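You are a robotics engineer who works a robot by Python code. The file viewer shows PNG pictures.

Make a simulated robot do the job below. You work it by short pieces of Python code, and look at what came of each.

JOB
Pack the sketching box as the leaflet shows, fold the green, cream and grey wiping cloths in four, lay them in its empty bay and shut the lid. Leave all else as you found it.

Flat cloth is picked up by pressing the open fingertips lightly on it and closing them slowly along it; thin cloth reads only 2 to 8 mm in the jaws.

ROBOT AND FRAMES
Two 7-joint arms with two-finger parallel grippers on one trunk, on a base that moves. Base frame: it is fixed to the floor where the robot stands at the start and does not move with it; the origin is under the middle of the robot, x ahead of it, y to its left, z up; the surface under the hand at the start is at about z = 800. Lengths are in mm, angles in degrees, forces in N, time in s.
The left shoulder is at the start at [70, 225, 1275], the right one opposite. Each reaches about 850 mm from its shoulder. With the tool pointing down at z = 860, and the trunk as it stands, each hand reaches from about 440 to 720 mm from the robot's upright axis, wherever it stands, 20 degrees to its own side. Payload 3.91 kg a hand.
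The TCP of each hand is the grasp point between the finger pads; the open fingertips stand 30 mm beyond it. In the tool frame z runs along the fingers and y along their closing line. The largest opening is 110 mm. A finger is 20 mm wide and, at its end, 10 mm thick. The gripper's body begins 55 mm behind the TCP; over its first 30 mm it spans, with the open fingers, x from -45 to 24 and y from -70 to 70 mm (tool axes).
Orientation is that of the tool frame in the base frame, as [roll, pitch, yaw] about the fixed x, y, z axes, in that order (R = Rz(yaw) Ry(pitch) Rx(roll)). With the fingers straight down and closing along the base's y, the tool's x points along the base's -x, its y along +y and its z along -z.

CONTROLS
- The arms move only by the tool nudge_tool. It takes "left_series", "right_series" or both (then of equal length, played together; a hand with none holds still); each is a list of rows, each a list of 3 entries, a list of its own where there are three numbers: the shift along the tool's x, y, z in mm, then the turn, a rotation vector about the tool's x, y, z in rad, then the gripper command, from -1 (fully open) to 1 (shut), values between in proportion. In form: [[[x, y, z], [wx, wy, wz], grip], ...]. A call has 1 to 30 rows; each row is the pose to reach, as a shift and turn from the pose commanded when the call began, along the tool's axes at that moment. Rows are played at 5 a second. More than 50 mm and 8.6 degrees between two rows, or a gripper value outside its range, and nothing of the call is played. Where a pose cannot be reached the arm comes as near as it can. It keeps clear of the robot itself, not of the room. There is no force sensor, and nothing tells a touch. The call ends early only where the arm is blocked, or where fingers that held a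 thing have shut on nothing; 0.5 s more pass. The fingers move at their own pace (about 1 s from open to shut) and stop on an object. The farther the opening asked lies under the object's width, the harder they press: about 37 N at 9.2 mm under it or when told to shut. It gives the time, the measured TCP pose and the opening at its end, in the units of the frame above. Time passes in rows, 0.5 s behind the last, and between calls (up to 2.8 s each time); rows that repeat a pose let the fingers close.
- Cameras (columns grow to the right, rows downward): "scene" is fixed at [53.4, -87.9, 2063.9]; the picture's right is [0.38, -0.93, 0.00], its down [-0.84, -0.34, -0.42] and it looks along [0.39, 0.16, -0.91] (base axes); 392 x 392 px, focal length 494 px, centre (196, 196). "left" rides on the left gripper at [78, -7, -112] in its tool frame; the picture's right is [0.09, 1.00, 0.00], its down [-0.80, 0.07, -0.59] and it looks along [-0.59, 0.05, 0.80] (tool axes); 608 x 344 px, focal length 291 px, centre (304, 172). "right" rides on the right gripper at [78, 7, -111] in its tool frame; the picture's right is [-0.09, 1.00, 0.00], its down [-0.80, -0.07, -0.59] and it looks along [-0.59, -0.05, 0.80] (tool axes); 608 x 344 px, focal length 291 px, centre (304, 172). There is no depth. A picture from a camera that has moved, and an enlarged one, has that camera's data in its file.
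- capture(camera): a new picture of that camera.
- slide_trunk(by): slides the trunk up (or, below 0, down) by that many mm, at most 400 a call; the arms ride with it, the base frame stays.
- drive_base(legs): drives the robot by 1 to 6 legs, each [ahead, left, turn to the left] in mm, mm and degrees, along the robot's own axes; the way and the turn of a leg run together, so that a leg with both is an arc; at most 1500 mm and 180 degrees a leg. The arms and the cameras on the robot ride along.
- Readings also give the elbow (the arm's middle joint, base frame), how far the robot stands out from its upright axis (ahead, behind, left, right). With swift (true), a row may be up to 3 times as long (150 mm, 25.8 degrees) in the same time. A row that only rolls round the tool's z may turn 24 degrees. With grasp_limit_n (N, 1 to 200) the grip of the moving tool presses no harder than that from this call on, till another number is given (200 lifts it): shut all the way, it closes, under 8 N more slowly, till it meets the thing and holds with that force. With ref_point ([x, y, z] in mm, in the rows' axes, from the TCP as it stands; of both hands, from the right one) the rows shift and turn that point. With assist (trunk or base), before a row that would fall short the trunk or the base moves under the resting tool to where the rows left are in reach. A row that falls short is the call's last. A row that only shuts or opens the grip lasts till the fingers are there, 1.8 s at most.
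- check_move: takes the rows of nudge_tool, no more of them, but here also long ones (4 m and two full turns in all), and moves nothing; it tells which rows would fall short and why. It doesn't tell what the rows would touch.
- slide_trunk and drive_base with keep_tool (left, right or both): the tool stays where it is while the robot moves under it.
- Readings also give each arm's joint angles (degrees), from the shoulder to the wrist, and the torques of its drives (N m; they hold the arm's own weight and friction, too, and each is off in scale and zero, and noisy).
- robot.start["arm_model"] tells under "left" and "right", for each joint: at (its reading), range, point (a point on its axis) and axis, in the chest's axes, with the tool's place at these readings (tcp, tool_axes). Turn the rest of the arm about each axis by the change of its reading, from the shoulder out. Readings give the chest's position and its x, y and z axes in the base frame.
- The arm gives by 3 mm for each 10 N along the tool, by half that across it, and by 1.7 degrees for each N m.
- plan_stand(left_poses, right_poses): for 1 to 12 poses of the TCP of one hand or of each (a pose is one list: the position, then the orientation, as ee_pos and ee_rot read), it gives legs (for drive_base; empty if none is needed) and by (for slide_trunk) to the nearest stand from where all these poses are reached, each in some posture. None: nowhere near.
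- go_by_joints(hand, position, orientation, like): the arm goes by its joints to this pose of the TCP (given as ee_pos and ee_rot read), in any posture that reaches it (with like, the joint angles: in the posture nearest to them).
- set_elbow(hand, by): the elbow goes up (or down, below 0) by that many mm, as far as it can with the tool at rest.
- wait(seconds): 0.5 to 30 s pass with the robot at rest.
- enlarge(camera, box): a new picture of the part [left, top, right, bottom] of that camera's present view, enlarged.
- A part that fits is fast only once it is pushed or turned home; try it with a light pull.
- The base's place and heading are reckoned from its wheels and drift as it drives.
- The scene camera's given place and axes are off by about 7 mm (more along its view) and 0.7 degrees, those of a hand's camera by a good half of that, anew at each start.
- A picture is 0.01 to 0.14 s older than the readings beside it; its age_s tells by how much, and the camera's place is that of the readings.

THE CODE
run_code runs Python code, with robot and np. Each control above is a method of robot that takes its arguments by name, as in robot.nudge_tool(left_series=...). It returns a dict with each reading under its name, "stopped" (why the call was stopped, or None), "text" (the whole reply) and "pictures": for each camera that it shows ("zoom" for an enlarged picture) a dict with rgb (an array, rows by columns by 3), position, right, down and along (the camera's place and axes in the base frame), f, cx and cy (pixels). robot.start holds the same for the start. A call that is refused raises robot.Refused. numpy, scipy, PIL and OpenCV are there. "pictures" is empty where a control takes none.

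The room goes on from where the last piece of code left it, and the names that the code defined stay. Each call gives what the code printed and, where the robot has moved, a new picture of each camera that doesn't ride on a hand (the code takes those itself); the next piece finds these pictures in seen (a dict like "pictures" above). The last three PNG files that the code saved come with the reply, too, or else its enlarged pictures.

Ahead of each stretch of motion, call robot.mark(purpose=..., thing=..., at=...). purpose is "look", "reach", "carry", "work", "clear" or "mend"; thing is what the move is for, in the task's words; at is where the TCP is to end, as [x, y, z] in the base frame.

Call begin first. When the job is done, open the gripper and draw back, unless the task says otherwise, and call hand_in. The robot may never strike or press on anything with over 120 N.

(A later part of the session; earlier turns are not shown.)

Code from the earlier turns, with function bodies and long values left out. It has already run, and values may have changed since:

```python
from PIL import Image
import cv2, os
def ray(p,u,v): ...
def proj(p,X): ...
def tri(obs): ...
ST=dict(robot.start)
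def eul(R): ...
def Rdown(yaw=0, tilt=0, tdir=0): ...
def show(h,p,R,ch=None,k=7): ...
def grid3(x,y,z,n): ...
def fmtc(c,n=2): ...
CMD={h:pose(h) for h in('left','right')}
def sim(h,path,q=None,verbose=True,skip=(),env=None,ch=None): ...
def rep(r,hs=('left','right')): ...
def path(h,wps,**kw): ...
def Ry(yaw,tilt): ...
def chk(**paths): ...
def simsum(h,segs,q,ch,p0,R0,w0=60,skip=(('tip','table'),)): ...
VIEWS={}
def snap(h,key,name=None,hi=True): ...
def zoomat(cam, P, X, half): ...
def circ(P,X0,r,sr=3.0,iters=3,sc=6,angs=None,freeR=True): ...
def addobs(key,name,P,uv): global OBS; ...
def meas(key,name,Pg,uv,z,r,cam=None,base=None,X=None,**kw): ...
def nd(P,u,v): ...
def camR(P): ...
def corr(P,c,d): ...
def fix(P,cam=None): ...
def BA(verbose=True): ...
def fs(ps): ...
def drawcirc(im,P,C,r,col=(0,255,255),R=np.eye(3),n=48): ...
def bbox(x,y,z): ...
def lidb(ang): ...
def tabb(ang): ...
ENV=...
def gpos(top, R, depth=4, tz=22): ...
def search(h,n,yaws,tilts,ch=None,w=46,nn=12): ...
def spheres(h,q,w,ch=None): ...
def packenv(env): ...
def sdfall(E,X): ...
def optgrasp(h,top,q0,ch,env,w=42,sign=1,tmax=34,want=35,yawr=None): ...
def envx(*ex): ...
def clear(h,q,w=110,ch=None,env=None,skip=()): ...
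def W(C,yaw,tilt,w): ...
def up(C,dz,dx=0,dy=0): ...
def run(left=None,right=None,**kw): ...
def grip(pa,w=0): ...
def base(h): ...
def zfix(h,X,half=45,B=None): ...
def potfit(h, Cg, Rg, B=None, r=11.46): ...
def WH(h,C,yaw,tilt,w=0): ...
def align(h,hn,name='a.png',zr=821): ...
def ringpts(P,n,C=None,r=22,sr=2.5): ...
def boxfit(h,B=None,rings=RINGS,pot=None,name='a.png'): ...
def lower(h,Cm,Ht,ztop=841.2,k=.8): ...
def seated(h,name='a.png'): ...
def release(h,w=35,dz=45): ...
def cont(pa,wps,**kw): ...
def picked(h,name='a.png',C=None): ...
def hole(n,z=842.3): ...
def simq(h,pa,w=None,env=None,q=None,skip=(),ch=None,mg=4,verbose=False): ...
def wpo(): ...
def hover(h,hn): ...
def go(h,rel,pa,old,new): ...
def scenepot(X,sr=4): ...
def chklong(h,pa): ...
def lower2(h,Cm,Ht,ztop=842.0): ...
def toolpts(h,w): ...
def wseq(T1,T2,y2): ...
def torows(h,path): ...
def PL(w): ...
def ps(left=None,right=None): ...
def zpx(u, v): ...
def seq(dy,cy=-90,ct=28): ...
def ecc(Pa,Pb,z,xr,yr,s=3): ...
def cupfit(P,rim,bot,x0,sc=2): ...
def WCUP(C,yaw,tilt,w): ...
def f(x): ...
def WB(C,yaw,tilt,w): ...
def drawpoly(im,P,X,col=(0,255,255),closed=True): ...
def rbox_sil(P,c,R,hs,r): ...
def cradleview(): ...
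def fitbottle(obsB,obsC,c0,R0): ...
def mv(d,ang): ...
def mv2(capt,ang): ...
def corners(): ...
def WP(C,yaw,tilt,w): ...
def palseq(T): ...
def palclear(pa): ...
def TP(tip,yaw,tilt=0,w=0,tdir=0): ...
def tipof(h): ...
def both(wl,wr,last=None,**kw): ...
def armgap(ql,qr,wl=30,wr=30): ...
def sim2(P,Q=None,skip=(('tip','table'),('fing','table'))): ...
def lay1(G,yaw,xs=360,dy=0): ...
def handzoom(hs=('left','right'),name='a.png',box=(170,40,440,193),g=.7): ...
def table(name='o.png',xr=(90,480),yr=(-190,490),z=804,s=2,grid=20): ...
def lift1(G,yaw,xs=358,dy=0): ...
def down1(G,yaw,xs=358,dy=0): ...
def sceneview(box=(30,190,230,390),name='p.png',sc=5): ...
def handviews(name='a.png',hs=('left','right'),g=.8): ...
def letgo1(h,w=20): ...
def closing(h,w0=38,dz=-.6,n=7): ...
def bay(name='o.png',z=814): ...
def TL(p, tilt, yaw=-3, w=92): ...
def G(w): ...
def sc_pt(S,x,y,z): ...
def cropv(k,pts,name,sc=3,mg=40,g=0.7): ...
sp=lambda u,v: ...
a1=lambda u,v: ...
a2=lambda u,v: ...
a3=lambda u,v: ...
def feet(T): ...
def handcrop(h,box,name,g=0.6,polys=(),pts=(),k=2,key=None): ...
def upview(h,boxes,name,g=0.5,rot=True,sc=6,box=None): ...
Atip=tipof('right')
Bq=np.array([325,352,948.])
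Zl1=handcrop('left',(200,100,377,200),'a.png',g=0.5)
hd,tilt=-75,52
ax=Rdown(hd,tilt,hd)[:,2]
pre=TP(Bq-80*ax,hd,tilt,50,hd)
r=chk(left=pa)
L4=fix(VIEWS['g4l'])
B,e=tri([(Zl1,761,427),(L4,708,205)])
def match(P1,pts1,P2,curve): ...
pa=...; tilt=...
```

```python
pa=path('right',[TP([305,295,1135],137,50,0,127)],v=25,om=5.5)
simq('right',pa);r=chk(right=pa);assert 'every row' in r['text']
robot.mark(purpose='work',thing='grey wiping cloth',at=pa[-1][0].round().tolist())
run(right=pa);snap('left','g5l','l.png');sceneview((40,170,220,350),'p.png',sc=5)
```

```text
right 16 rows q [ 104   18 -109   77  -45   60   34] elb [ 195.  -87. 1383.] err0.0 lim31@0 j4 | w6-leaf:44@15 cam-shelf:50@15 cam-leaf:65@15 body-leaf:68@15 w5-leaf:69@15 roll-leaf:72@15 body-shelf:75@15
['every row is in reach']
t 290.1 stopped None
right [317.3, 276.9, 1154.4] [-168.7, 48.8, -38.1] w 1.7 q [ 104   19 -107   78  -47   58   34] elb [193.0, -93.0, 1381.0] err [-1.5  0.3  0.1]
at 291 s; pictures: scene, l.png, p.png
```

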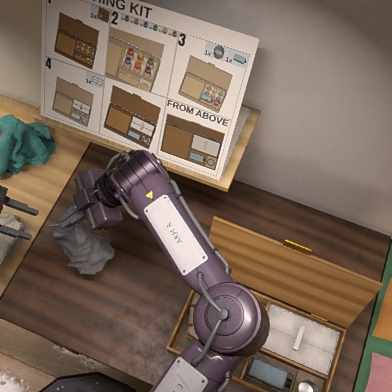

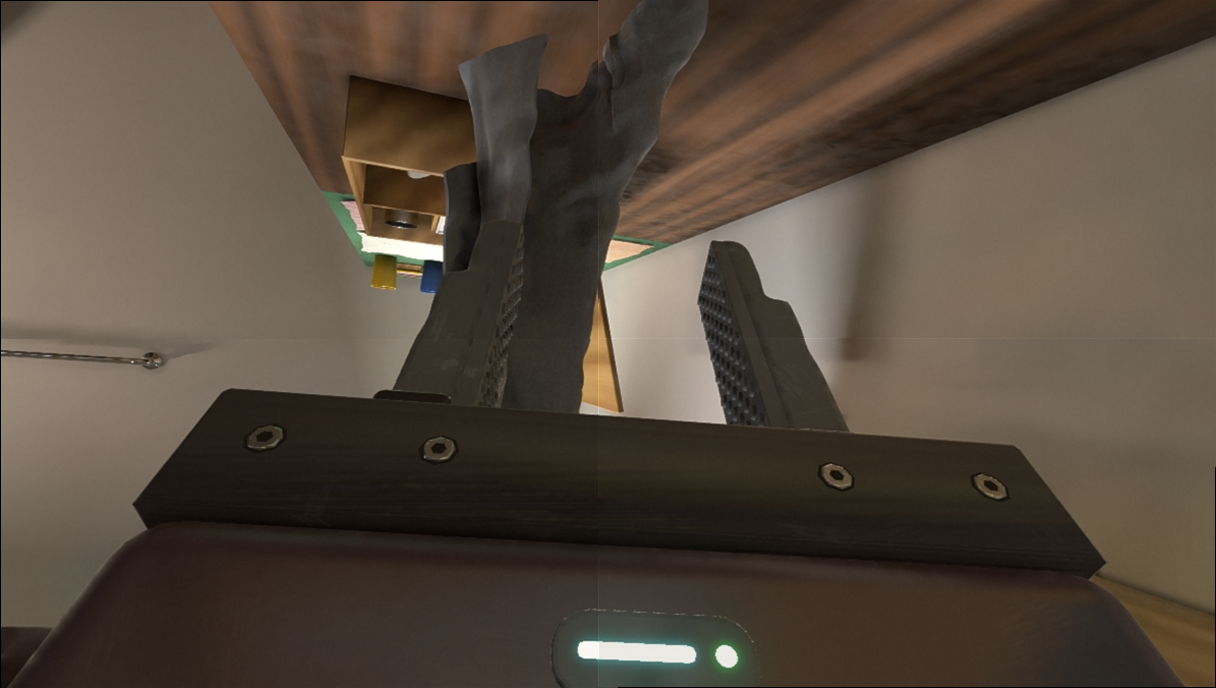

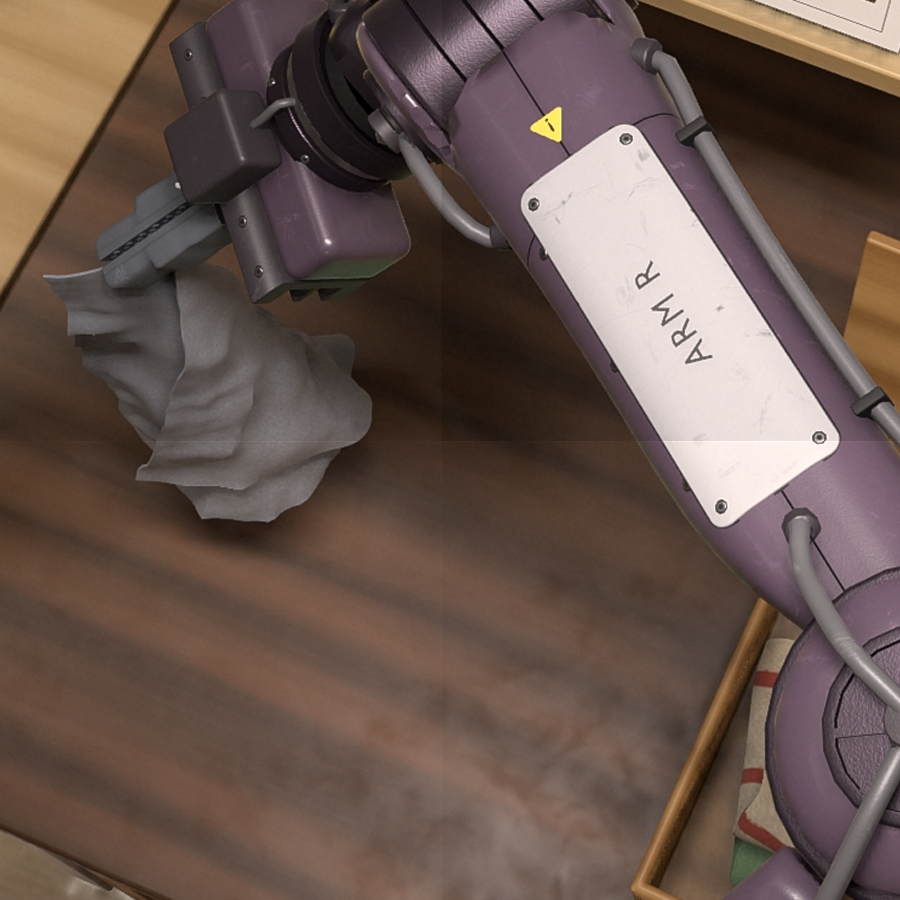

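```python
def scrop(box,name,g=0.7,k=2,pts=(),polys=()):
    r=robot.enlarge(camera='scene',box=list(box));Z=dict(r['pictures']['zoom']);Pf=fix(Z,'scene')
    im=cv2.resize(Z['rgb'],None,fx=k,fy=k,interpolation=cv2.INTER_CUBIC);im=(255*(im/255.)**g).astype(np.uint8).copy()
    Pf.update(rgb=im.copy(),f=Pf['f']*k,cx=Pf['cx']*k,cy=Pf['cy']*k)
    f=lambda X:proj(Pf,np.array(X,float)).round().astype(np.int32)
    for p in polys: cv2.polylines(im,[f(p)],True,(255,255,0),1)
    for p in pts: cv2.circle(im,tuple(int(a) for a in f(p)),4,(255,0,0),1)
    Image.fromarray(im).save(name);return Pf
Zs=scrop((45,210,120,285),'p.png',k=2.5)
Zl=handcrop('left',(150,0,400,141),'a.png',g=0.5);print(Zs['rgb'].shape,ST['t'])
```

```text
(980, 980, 3) 290.1
at 291 s; pictures: p.png, a.png
```

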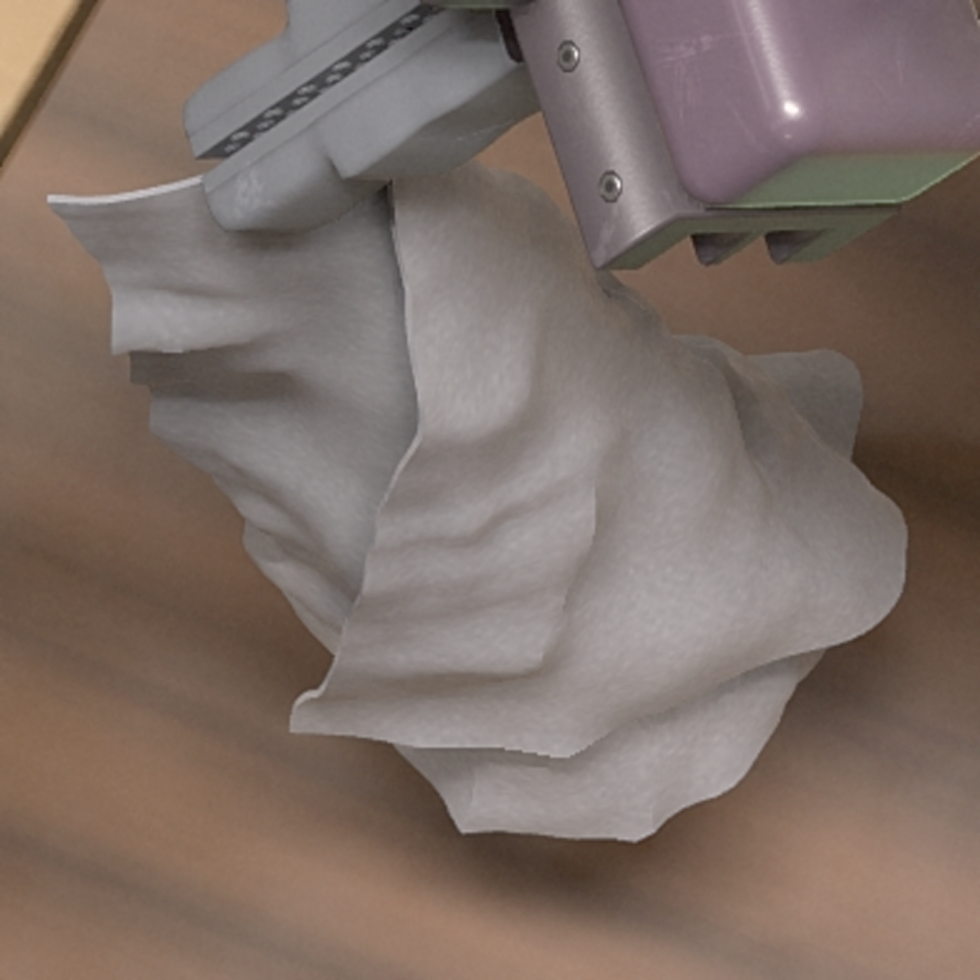

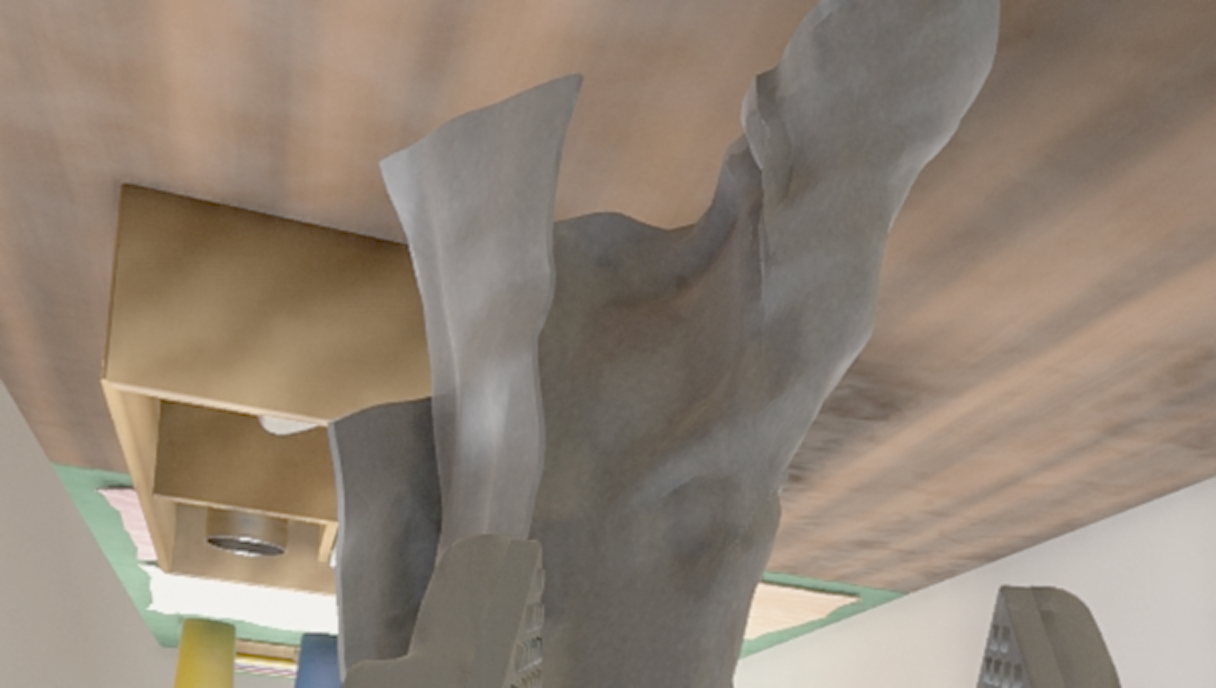

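```python
Atip=tipof('right')
B,e=tri([(Zs,290,733),(Zl,330,425)]);print('B',B.round(1),np.round(e,1),np.linalg.norm(B-Atip).round())
X,e=tri([(Zs,462,833),(Zl,380,162)]);print('fold',X.round(1),np.round(e,1),np.linalg.norm(X-Atip).round())
print('AB');AB=match(Zl,[(333,470),(336,540),(338,620),(341,680)],Zs,[(290,733),(296,700),(322,688),(340,640),(362,580),(385,500),(415,440)])
print('BC');BC=match(Zl,[(365,408),(400,402),(430,397)],Zs,[(290,733),(390,742),(480,750),(565,757),(620,715)])
print('second layer silhouette');S2=match(Zl,[(405,235),(425,320),(433,400),(440,520)],Zs,[(462,833),(430,790),(395,745),(335,655),(290,600),(245,545)])
print('second layer bottom');match(Zl,[(410,147),(450,120)],Zs,[(462,833),(560,835),(640,840),(690,805),(740,785)])
o,d=ray(Zl,583,74);print('D ray',[(o+d*t).round() for t in (240,260,280,300)])
```

```text
B [260.6 310.5 952.6] [0.1 0.1] 188.0
fold [265.7 291.3 896.8] [0.1 0.1] 241.0
AB
   (333, 470) [261.7 308.7 959.8] 0.0
   (336, 540) [263.3 305.7 971.2] 0.0
   (338, 620) [265.  298.2 984. ] 0.0
   (341, 680) [266.6 295.  994.4] 0.1
BC
   (365, 408) [266.5 298.4 945.1] 0.0
   (400, 402) [273.5 282.5 938.1] 0.0
   (430, 397) [280.1 269.  931.9] 0.0
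second layer silhouette
   (405, 235) [270.7 300.7 913.3] 0.0
   (425, 320) [275.1 308.2 930.7] 0.1
   (433, 400) [277.3 311.3 945.5] 0.0
   (440, 520) [279.7 316.8 967.5] 0.0
second layer bottom
   (410, 147) [271.2 283.5 889. ] 0.0
   (450, 120) [279.2 271.6 875.9] 0.0
D ray [array([291., 357., 907.]), array([294., 340., 898.]), array([297., 322., 888.]), array([300., 305., 878.])]
at 291 s; pictures: none, as the robot has not moved
```

```python
hd,tilt=-80,55
RB=Rdown(hd,tilt,hd);ax=RB[:,2];GB=np.array([260.,293.3,955.3])
pa=path('left',[TP(GB-85*ax+[12,0,0],hd,tilt,30,hd),TP(GB-55*ax,hd,tilt,22,hd),TP(GB-30*ax,hd,tilt,22,hd)],v=28)
PD={'left':pa+[TP(GB,hd,tilt,22,hd)]};PD['right']=[(*CMD['right'],0)]*len(PD['left']);sim2(PD)
r=chk(left=PD['left']);assert 'every row' in r['text']
robot.mark(purpose='reach',thing='grey wiping cloth',at=PD['left'][-1][0].round().tolist())
run(left=pa)
```

```text
left 7 rows q [  6  42 -16 108 -69  -1  28] elb [ -47.  634. 1093.] err0.0 lim8@0 j5 | cam-shirts:109@6 body-shelf:144@0 cam-table:155@6 body-leaf:162@0 roll-shirts:169@6 tip-shirts:169@0 fing-shirts:172@0
right 7 rows q [ 103   18 -108   77  -47   59   33] elb [ 196.  -87. 1381.] err0.1 lim37@0 j5 | w6-leaf:44@0 cam-shelf:50@0 cam-leaf:65@0 body-leaf:68@0 w5-leaf:68@0 roll-leaf:72@0 body-shelf:75@0
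  gap 97 ('body', 'tip', 6)
['every row is in reach']
t 293.1 stopped None
left [251.3, 340.4, 989.6] [179.7, 55.1, 99.6] w 22.4 q [  6  51 -17 112 -64   6  32] elb [-55.0, 664.0, 1130.0] err [-0.2 -1.3 -0.1]
at 293 s; pictures: scene
```

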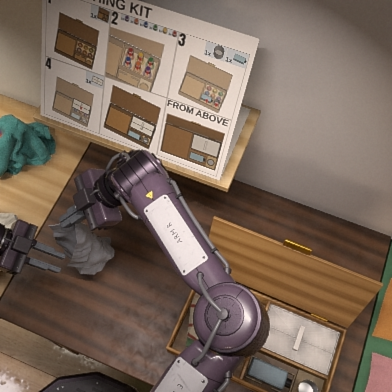

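```python
g=TP(GB,hd,tilt,22,hd)
Zs=scrop((45,210,120,285),'p.png',k=2.5,polys=feet(g),pts=[B])
Zl=handcrop('left',(210,50,422,170),'a.png',g=0.5,polys=feet(g),pts=[B])
```

```text
at 293 s; pictures: p.png, a.png
```

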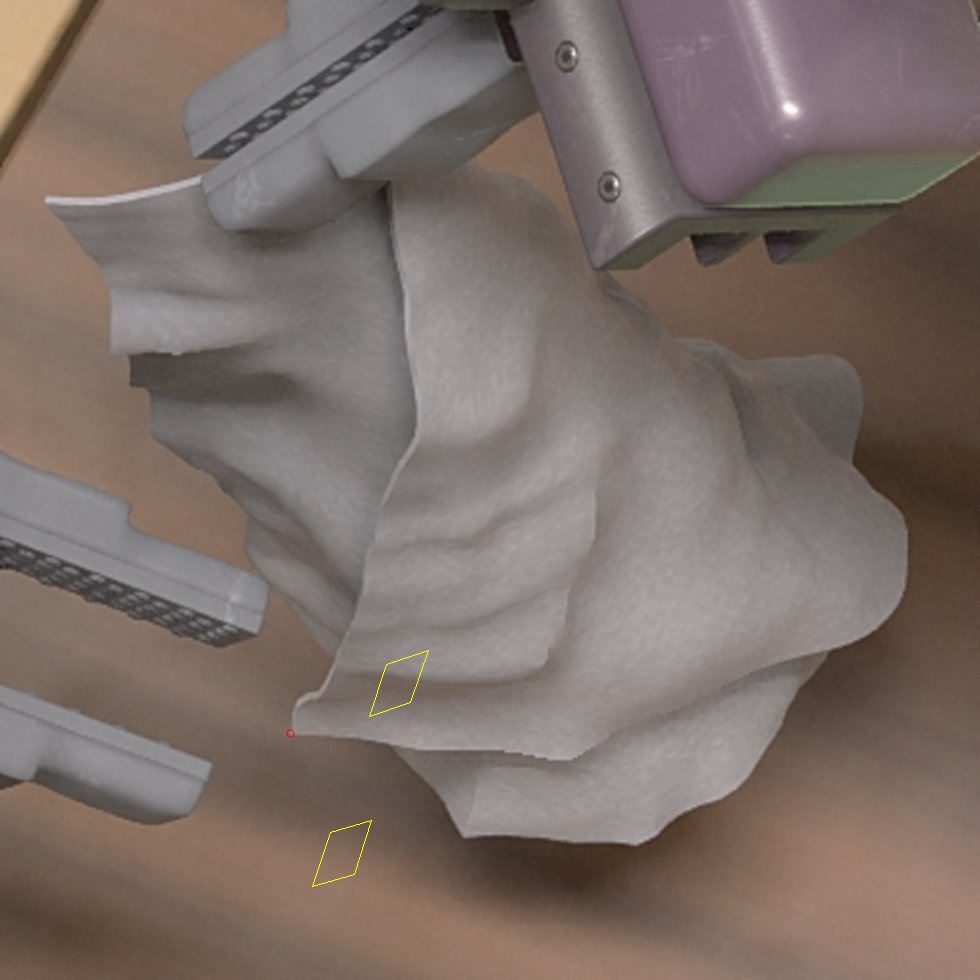

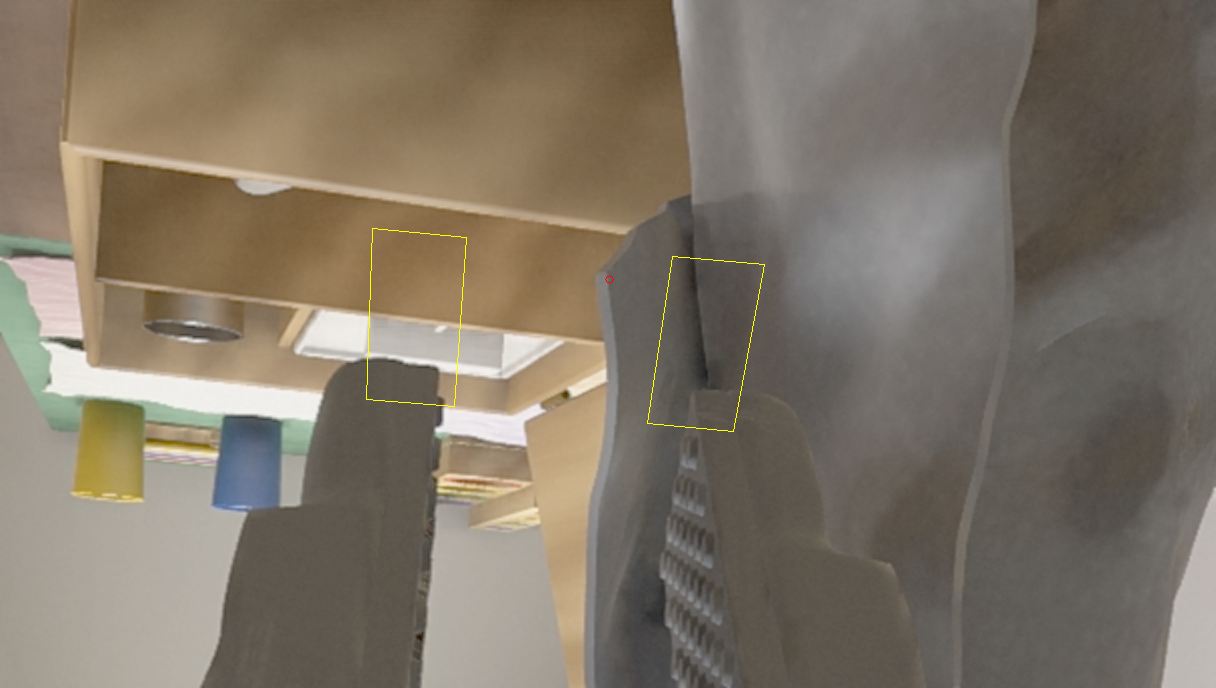

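```python
GB2=GB+[-1.3,0,0]+2*ax
run(left=[TP(GB2-20*ax,hd,tilt,22,hd),TP(GB2-8*ax,hd,tilt,22,hd),TP(GB2,hd,tilt,22,hd)])
Zs=scrop((45,210,120,285),'p.png',k=2.5)
Zl=handcrop('left',(210,50,422,170),'a.png',g=0.5)
```

```text
t 294.0 stopped None
left [254.4, 315.0, 971.4] [179.7, 55.1, 99.6] w 22.4 q [  8  47 -21 110 -63   3  30] elb [-47.0, 649.0, 1115.0] err [-0.3 -0.9  0. ]
at 294 s; pictures: scene, p.png, a.png
```

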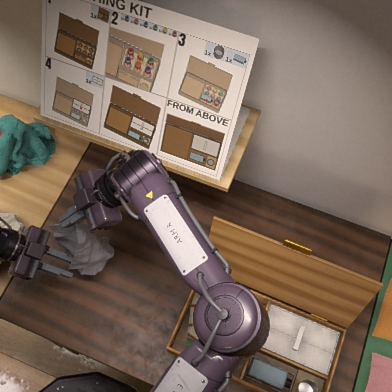

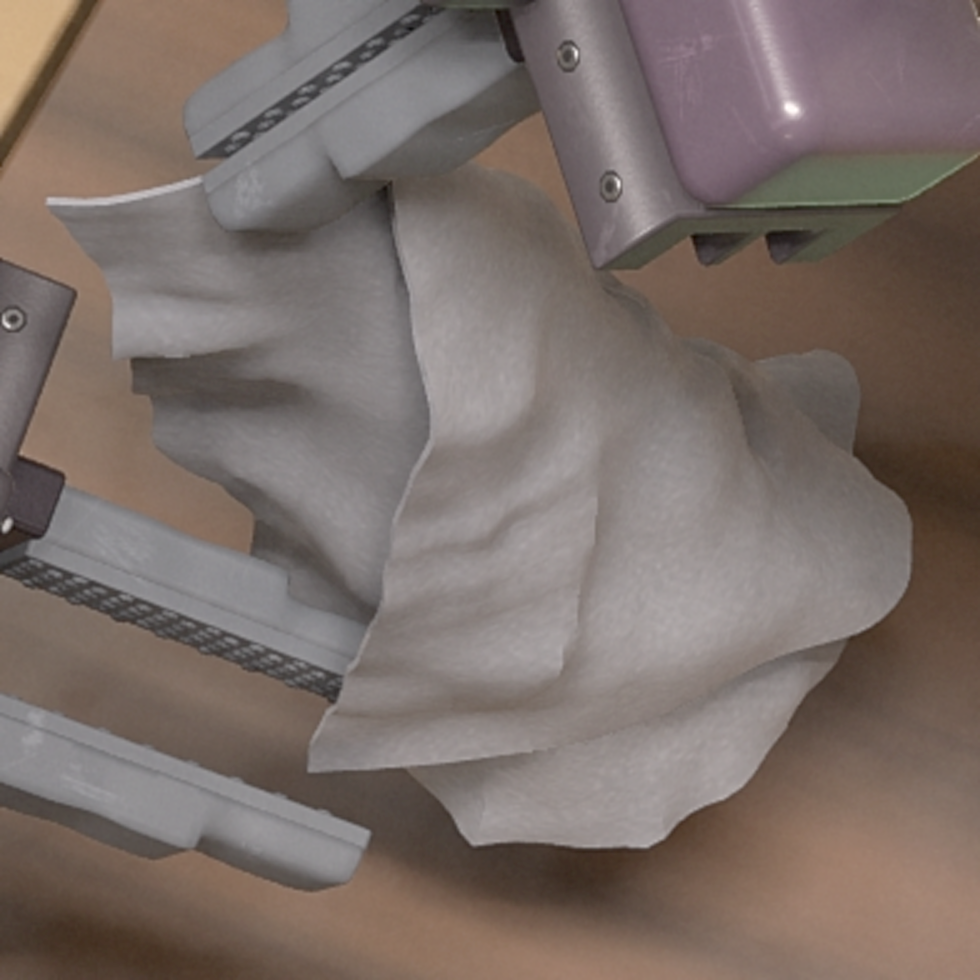

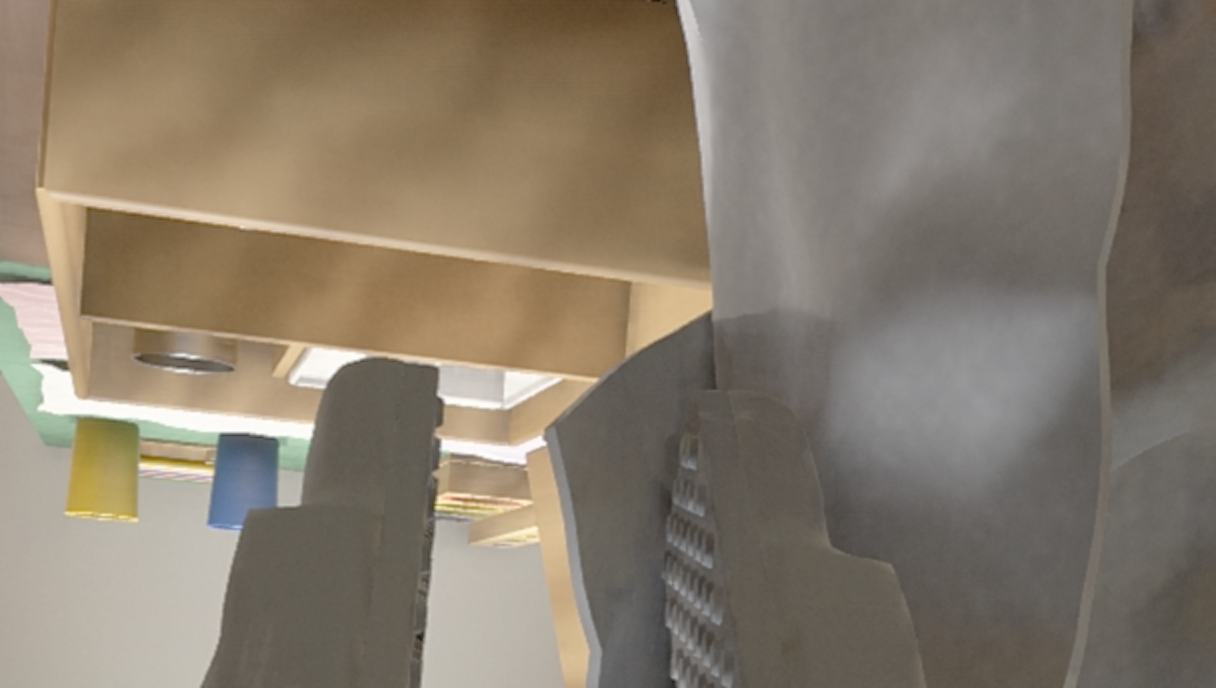

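```python
run(left=[TP(GB2+3*ax+[-1,0,0],hd,tilt,22,hd),TP(GB2+3*ax+[-1,0,0],hd,tilt,0,hd)],grasp_limit_n=30)
Zs=scrop((45,210,120,285),'p.png',k=2.5)
Zl=handcrop('left',(210,50,422,170),'a.png',g=0.5)
```

```text
t 296.1 stopped None
left [253.7, 312.0, 969.2] [-179.9, 55.2, 99.9] w 1.7 q [  8  47 -22 109 -63   2  30] elb [-46.0, 647.0, 1113.0] err [-0.4 -1.5 -0.4]
at 296 s; pictures: scene, p.png, a.png
```

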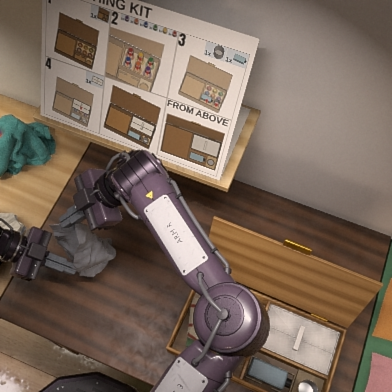

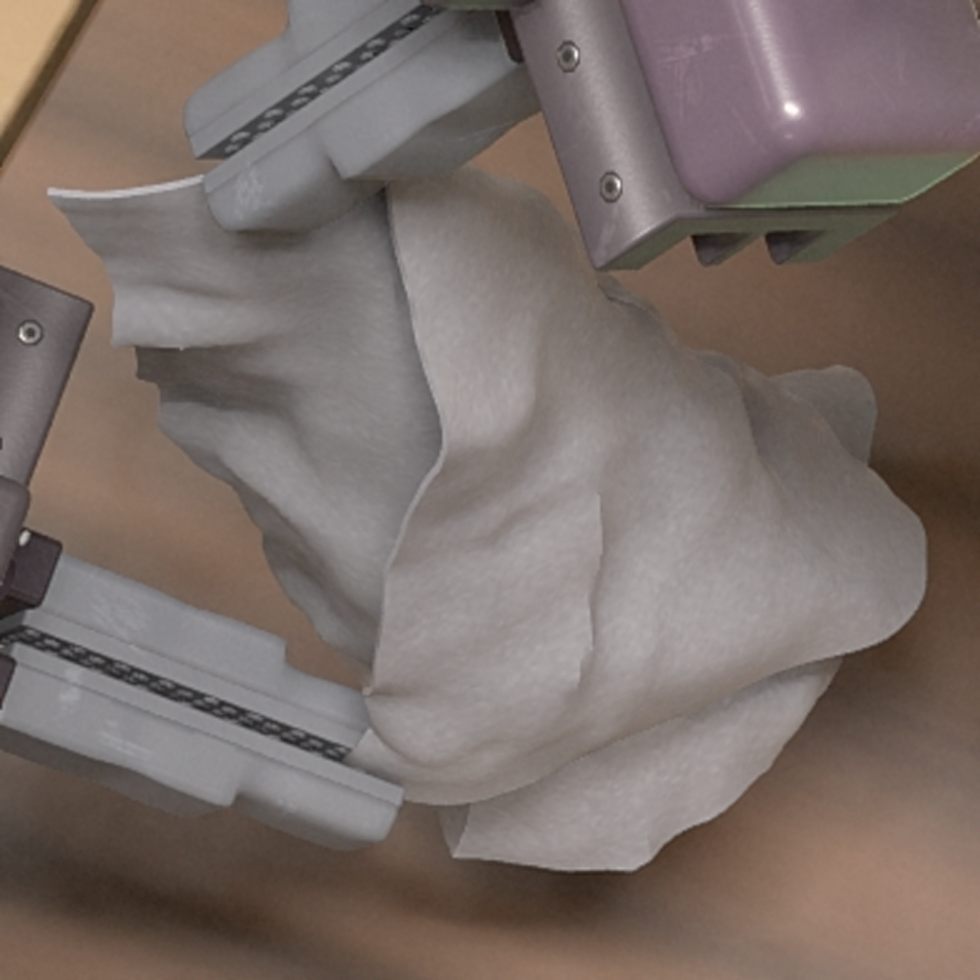

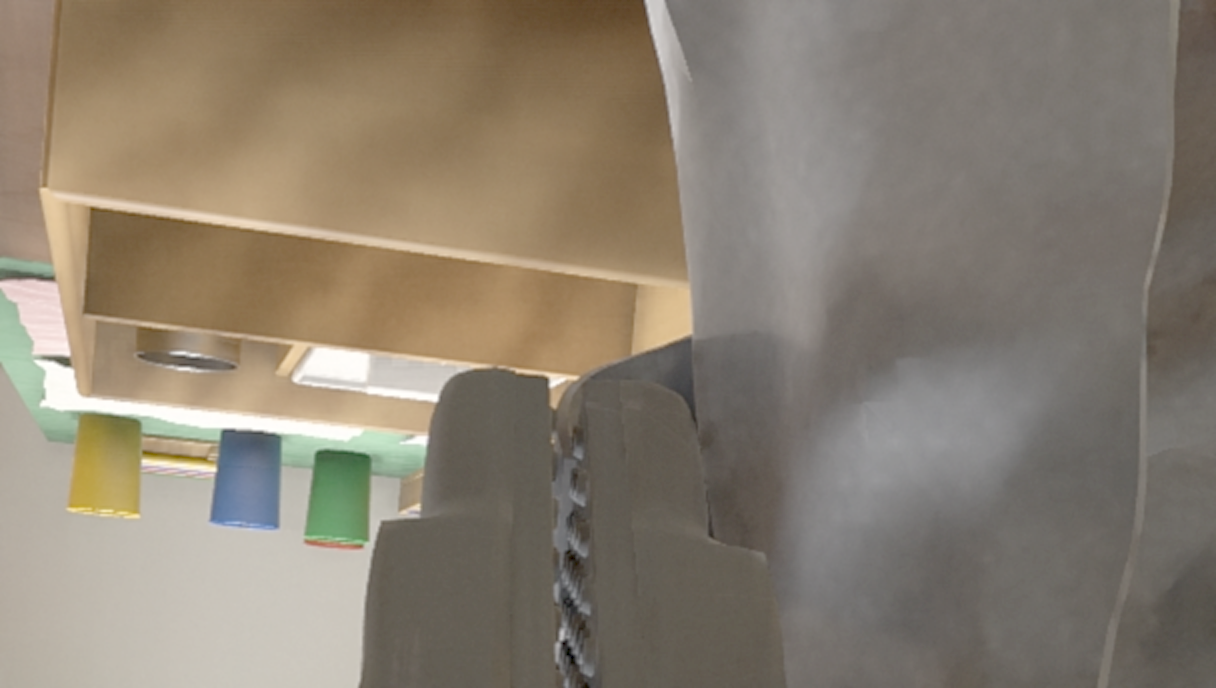

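```python
def fseq(phi,C,sg=1,sep=200,tl=(40,25,8),tr=(35,28,18),yr=None,drag=60):
    u=np.array([np.cos(np.radians(phi)),np.sin(np.radians(phi)),0]);v=sg*np.array([-u[1],u[0],0]);C=np.array([*C,0.])
    yl=phi-180;yr=max(phi-180,-5) if yr is None else yr
    st=dict(S=(-(62+drag),1062,0),T=(-(62+drag)+10,1030,0),M=(62,920,1),E=(-62,816,2));o={}
    for k,(s,z,i) in st.items():
        o[k]=dict(left=TP(C+u*(sep-88)+v*s+[0,0,z],yl,tl[i],0,yl),right=TP(C-u*88+v*s+[0,0,z],yr,tr[i],0,yl))
    return o
def tryseq(o,mid):
    last=None;Q=None
    for k,wl,wr in [('S',[mid[0],o['S']['left']],[mid[1],o['S']['right']]),('M',[o['T']['left'],o['M']['left']],[o['T']['right'],o['M']['right']]),('E',[o['E']['left']],[o['E']['right']])]:
        P=both(wl,wr,last=last,v=25,om=7.5);print(k,(P['left'][-1][0]).round(),(P['right'][-1][0]).round());Q=sim2(P,Q);last={h:P[h][-1] for h in P}
        allp={h:(allp[h] if k!='S' else [])+P[h] for h in P}
    n=len(allp['left']);idx=np.linspace(0,n-1,30).round().astype(int);chk(**{h:[allp[h][i] for i in idx] for h in allp})
for phi,C,sg in ((180,(310,250),1),(180,(310,270),-1),(150,(290,250),1)):
    print('=====',phi,C,sg);o=fseq(phi,C,sg)
    mid=(TP([225,320,990],-50,50,0,-50),TP([355,290,1120],62,45,0,55))
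    tryseq(o,mid)
```

```text
===== 180 (310, 250) 1
S [ 179.  372. 1085.] [ 381.  372. 1087.]
left 20 rows q [ -10  -19    0  140  -80 -106   65] elb [-120.  339. 1036.] err67.8 lim4@8 j4 | cam-shirts:111@0 cam-table:156@0 roll-shirts:171@0 w6-shirts:179@0 body-shirts:181@0 body-table:185@0 body-shelf:196@0
right 20 rows q [ 92 -15 -94  64 -80 -30 168] elb [ 194.   88. 1330.] err1.0 lim4@18 j5 | w6-leaf:51@0 cam-shelf:58@0 body-leaf:70@0 cam-leaf:73@0 w5-leaf:74@0 body-shelf:76@0 roll-leaf:78@0
  gap 5 ('body', 'cam', 18)
M [185. 188. 947.] [384. 188. 946.]
left 12 rows q [   2    1  -40  113  -75 -105  112] elb [ -67.  430. 1019.] err59.5 lim4@0 j4 | body-fw:155@11 body-lw:155@11 tip-fw:158@11 tip-lw:158@11 fing-fw:162@11 fing-lw:162@11 elb-shirts:185@11
right 12 rows q [  82   17 -105   88  -62  -33  157] elb [ 200.  -81. 1276.] err0.0 lim4@0 j7 | body-lid:103@11 body-shelf:104@0 fing-shelf:115@0 tip-shelf:116@0 body-leaf:119@0 w5-shelf:124@11 roll-shelf:131@3
  gap 15 ('body', 'cam', 0)
E [194. 312. 846.] [389. 312. 845.]
left 8 rows q [ -6   5 -14 105 -80 -89  95] elb [-103.  459. 1019.] err0.0 lim4@7 j5 | body-table:97@7 roll-table:120@7 cam-table:133@7 body-shirts:136@7 body-fw:156@0 body-lw:156@0 w5-shirts:157@7
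right 8 rows q [  69  -15 -107   40  -57  -19  145] elb [ 175.   85. 1212.] err0.0 lim8@7 j2 | body-table:89@7 w5-shelf:101@5 body-lid:111@0 cam-table:112@7 roll-table:114@7 w5-leaf:118@5 fore-shelf:125@6
  gap 20 ('body', 'cam', 7)
['left hand would fall short: row 9, 10, 11, 12, 13, 14, 15, 16, 17, 18, 19, 20, 21, 22, 23, 24, 25, 26, 27, 28, 29 (row 9: joint 4, 5 at its end (1 is at the shoulder); short by 7.0 mm and 4.0 degrees; another posture of the arm reaches the last pose; with assist the robot looks for a place from which the rows are in reach)']
===== 180 (310, 270) -1
S [ 179.  148. 1085.] [ 381.  148. 1087.]
left 20 rows q [  31   14  -73  128  -12 -111   84] elb [  67.  491. 1068.] err72.2 lim4@7 j4 | cam-shirts:111@0 elb-shirts:152@16 cam-table:158@0 upper-shirts:165@16 roll-shirts:171@0 fore-shirts:175@16 body-shirts:178@1
right 20 rows q [ 92  28 -93 105 -79 -33 165] elb [ 185. -136. 1329.] err0.0 lim5@19 j5 | w6-leaf:51@0 cam-shelf:58@0 body-leaf:70@0 cam-leaf:73@0 w5-leaf:74@0 body-shelf:76@0 roll-leaf:78@0
  gap 32 ('body', 'cam', 15)
M [185. 332. 947.] [384. 332. 946.]
left 12 rows q [-13  35 -36 134  -2 -85  50] elb [-132.  599. 1068.] err13.0 lim4@0 j6 | elb-shirts:157@2 upper-shirts:170@2 body-shirts:174@11 fore-shirts:180@2 tip-shirts:180@11 fing-shirts:186@11 body-table:187@11
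right 12 rows q [  78   -9 -100   61  -66  -33  157] elb [ 196.   58. 1253.] err0.0 lim7@0 j5 | body-shelf:104@0 body-lid:108@1 fing-shelf:115@0 tip-shelf:116@0 body-leaf:119@0 w5-shelf:124@11 tip-lid:126@0
  gap 29 ('body', 'cam', 11)
E [194. 208. 846.] [389. 208. 845.]
left 8 rows q [ -1   9 -45 102  -4 -90  50] elb [ -80.  470. 1020.] err0.0 lim12@0 j4 | body-table:97@7 body-fw:115@7 body-lw:115@7 roll-table:120@7 cam-table:133@7 w5-table:157@7 roll-fw:159@7
right 8 rows q [  71    7 -106   64  -55  -24  145] elb [ 193.  -29. 1218.] err0.1 lim15@0 j2 | body-table:89@7 w5-shelf:98@6 cam-table:112@7 roll-table:114@7 body-lid:114@7 body-lw:115@7 w5-leaf:115@6
  gap 20 ('body', 'cam', 7)
['left hand would fall short: row 8, 9, 10, 11, 12, 13, 14, 15, 16, 17, 18, 19, 20, 21, 22, 23 (row 8: joint 4 at its end (1 is at the shoulder); short by 16.0 mm and 5.0 degrees; another posture of the arm reaches the last pose; with assist the robot looks for a place from which the rows are in reach)']
===== 150 (290, 250) 1
S [ 237.  421. 1085.] [ 412.  320. 1087.]
left 21 rows q [ -3  54   9 140 -80 -27  94] elb [ -80.  682. 1143.] err11.8 lim4@11 j4 | cam-shirts:110@0 cam-table:155@0 roll-shirts:171@0 w6-shirts:178@0 body-shirts:181@0 body-table:183@0 roll-table:196@0
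right 21 rows q [ 102  -19 -111   56  -80   -9  168] elb [ 183.  105. 1371.] err28.5 lim4@18 j5 | w6-leaf:52@0 body-shelf:53@20 cam-shelf:59@0 body-leaf:69@20 cam-leaf:74@0 w5-leaf:74@0 fing-shelf:77@20
  gap 48 ('body', 'cam', 18)
M [151. 259. 947.] [323. 159. 946.]
left 12 rows q [-12  13 -24 130 -80 -82  79] elb [-134.  499. 1027.] err94.8 lim4@0 j4 | tip-shirts:178@4 body-shirts:180@6 fing-shirts:184@4 body-table:187@11 cam-shirts:189@5 cam-table:205@9 roll-table:211@11
right 12 rows q [  77   16 -100   90  -80  -38  168] elb [ 197.  -76. 1251.] err28.4 lim4@0 j2 | body-shelf:55@0 body-leaf:73@0 fing-shelf:85@0 roll-shelf:88@0 tip-shelf:88@0 roll-leaf:103@0 fing-leaf:104@0
  gap 41 ('body', 'cam', 11)
E [220. 362. 846.] [389. 264. 845.]
left 8 rows q [ -7  -3   4 103 -79 -88  45] elb [-107.  424. 1019.] err0.1 lim4@0 j5 | body-shirts:86@7 body-table:97@7 roll-table:120@7 cam-shirts:120@7 w5-shirts:122@7 fing-shirts:129@7 cam-table:133@7
right 8 rows q [  68  -14 -103   36  -65  -25  146] elb [ 173.   82. 1207.] err22.1 lim4@0 j5 | body-table:81@7 w5-shelf:88@7 w5-leaf:106@7 fore-shelf:110@7 cam-table:112@7 roll-table:114@7 body-lid:115@0
  gap 21 ('body', 'cam', 7)
["right hand would fall short: row 15, 16, 17, 18, 20, 21, 22, 23, 24, 25 (row 15: the arm would meet the robot's body; short by 4.0 mm and 2.0 degrees; another posture of the arm reaches the last pose; with assist the robot looks for a place from which the rows are in reach)"]
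at 296 s; pictures: scene
```

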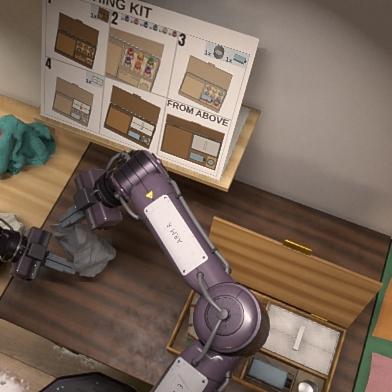

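```python
def sub(P,n=30):
    N=len(P['left']);idx=sorted(set(np.linspace(0,N-1,min(n,N)).round().astype(int)));return {h:[P[h][i] for i in idx] for h in P}
for tmid in (50,65,78):
  for yend in (-90,-60):
    wr=[TP([320,280,1130],70,tmid,0,60),TP([345,240,1105],0,tmid,0,25),TP([370,190,1075],-55,(tmid+42)/2,0,5),TP([385,170,1062],yend,42,0,0)]
    pa=path('right',wr,v=30,om=8)
    print('---',tmid,yend,len(pa));simq('right',pa);chklong('right',pa)
show('right',TP([385,170,1062],-90,42,0,0)[0].round(),Rdown(-90,42,0),k=6)
show('right',TP([205,170,920],-90,25,0,0)[0].round(),Rdown(-90,25,0),k=6)
show('right',TP([330,170,815],-90,10,0,0)[0].round(),Rdown(-90,10,0),k=6)
```

```text
--- 50 -90 29
right 29 rows q [ 22   8 -28 114 -49 -94 168] elb [  40.  -43. 1050.] err13.4 lim4@17 j7 | w6-leaf:54@0 cam-shelf:61@0 body-leaf:72@0 cam-leaf:76@0 w5-leaf:76@0 body-shelf:78@0 roll-leaf:81@0
['right hand would fall short: row 20, 21, 22, 23, 24 (row 20: joint 5, 7 at its end (1 is at the shoulder); short by 7.0 mm and 7.0 degrees; another posture of the arm reaches the last pose; with assist the robot looks for a place from which the rows are in reach)']
--- 50 -60 25
right 25 rows q [ 23   0 -21 110 -74 -98 154] elb [  43.   -3. 1050.] err17.3 lim4@16 j7 | w6-leaf:54@0 cam-shelf:61@0 body-leaf:73@0 cam-leaf:76@0 w5-leaf:76@0 body-shelf:78@0 roll-leaf:81@0
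['right hand would fall short: row 19, 20, 21, 22, 23, 24 (row 19: joint 5, 7 at its end (1 is at the shoulder); short by 2.0 mm and 4.0 degrees; another posture of the arm reaches the last pose; with assist the robot looks for a place from which the rows are in reach)']
--- 65 -90 28
right 28 rows q [ 26  18 -46 116  11 -92 128] elb [  50.  -92. 1066.] err0.0 lim15@13 j4 | w6-leaf:54@0 cam-shelf:61@0 body-leaf:73@0 cam-leaf:76@0 w5-leaf:76@0 body-shelf:78@0 roll-leaf:81@0
['every row is in reach']
--- 65 -60 26
right 26 rows q [ 24  17 -42 116  -3 -92 107] elb [  44.  -85. 1060.] err0.0 lim15@14 j4 | w6-leaf:54@0 cam-shelf:60@0 body-leaf:72@0 cam-leaf:75@0 w5-leaf:76@0 body-shelf:78@0 roll-leaf:80@0
['every row is in reach']
--- 78 -90 29
right 29 rows q [ 45  20 -72 109  80 -99  83] elb [ 120.  -94. 1120.] err0.1 lim4@23 j5 | w6-leaf:53@0 cam-shelf:60@0 body-leaf:72@0 cam-leaf:75@0 w5-leaf:75@0 body-shelf:77@0 roll-leaf:80@0
['every row is in reach']
--- 78 -60 26
right 26 rows q [ 44  20 -71 110  77 -98  55] elb [ 116.  -94. 1116.] err0.1 lim4@22 j5 | w6-leaf:53@0 cam-shelf:60@0 body-leaf:72@0 cam-leaf:75@0 w5-leaf:75@0 body-shelf:77@0 roll-leaf:80@0
['every row is in reach']
right [ 365.  170. 1084.] 22
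  q [ 22   6 -27 113 -55 -94 172] elb [  40  -35 1050] w5 [ 234   96 1214]
  q [ 22   6 -27 113 -54 -94 172] elb [  40  -36 1050] w5 [ 233   96 1214]
  q [ 23  14 -36 116 -20 -92 149] elb [  39  -73 1055] w5 [ 211  106 1197]
  q [ 29  19 -53 115  30 -93 116] elb [  63  -97 1075] w5 [ 190  138 1177]
  q [ 89  25 -93 109 -82 -44 -98] elb [ 192 -118 1315] w5 [ 239  163 1300]
  q [ 127    6 -134  114  -50  -21  -78] elb [ 160  -28 1488] w5 [ 211  176 1295]
right [192. 170. 947.] 21
  q [  -3   12  -32  123  -67  -96 -170] elb [ -90  -63 1024] w5 [ 127   97 1117]
  q [  1  23 -44 126 -33 -93 172] elb [ -72 -118 1039] w5 [ 103   96 1111]
  q [  6  30 -56 126  -2 -92 153] elb [ -48 -147 1054] w5 [  82  103 1103]
  q [ 20  32 -77 125  42 -93 127] elb [   7 -156 1074] w5 [  59  125 1090]
  q [  81   17 -110  121  -82  -43  -73] elb [ 199  -82 1270] w5 [ 133  185 1190]
  q [ 125  -22 -144  125  -34  -21  -48] elb [ 144  113 1463] w5 [ 100  188 1191]
right [325. 170. 845.] 23
  q [  9   0 -30  86   5 -85 115] elb [ -24   -2 1026] w5 [ 224  138 1026]
  q [  9  -1 -31  86  18 -85 104] elb [ -25    4 1027] w5 [ 219  152 1026]
  q [ 12   2 -26  85 -28 -85 144] elb [ -10  -13 1030] w5 [ 247  110 1031]
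  q [ 18   4 -27  80 -55 -82 171] elb [  20  -23 1040] w5 [ 279   97 1041]
  q [ 12 -23 -18  75  74 -68  38] elb [ -16  110 1055] w5 [ 245  225 1052]
  q [  68   17 -100   78  -63  -26 -123] elb [ 181  -82 1207] w5 [ 307  152 1103]
at 296 s; pictures: scene
```

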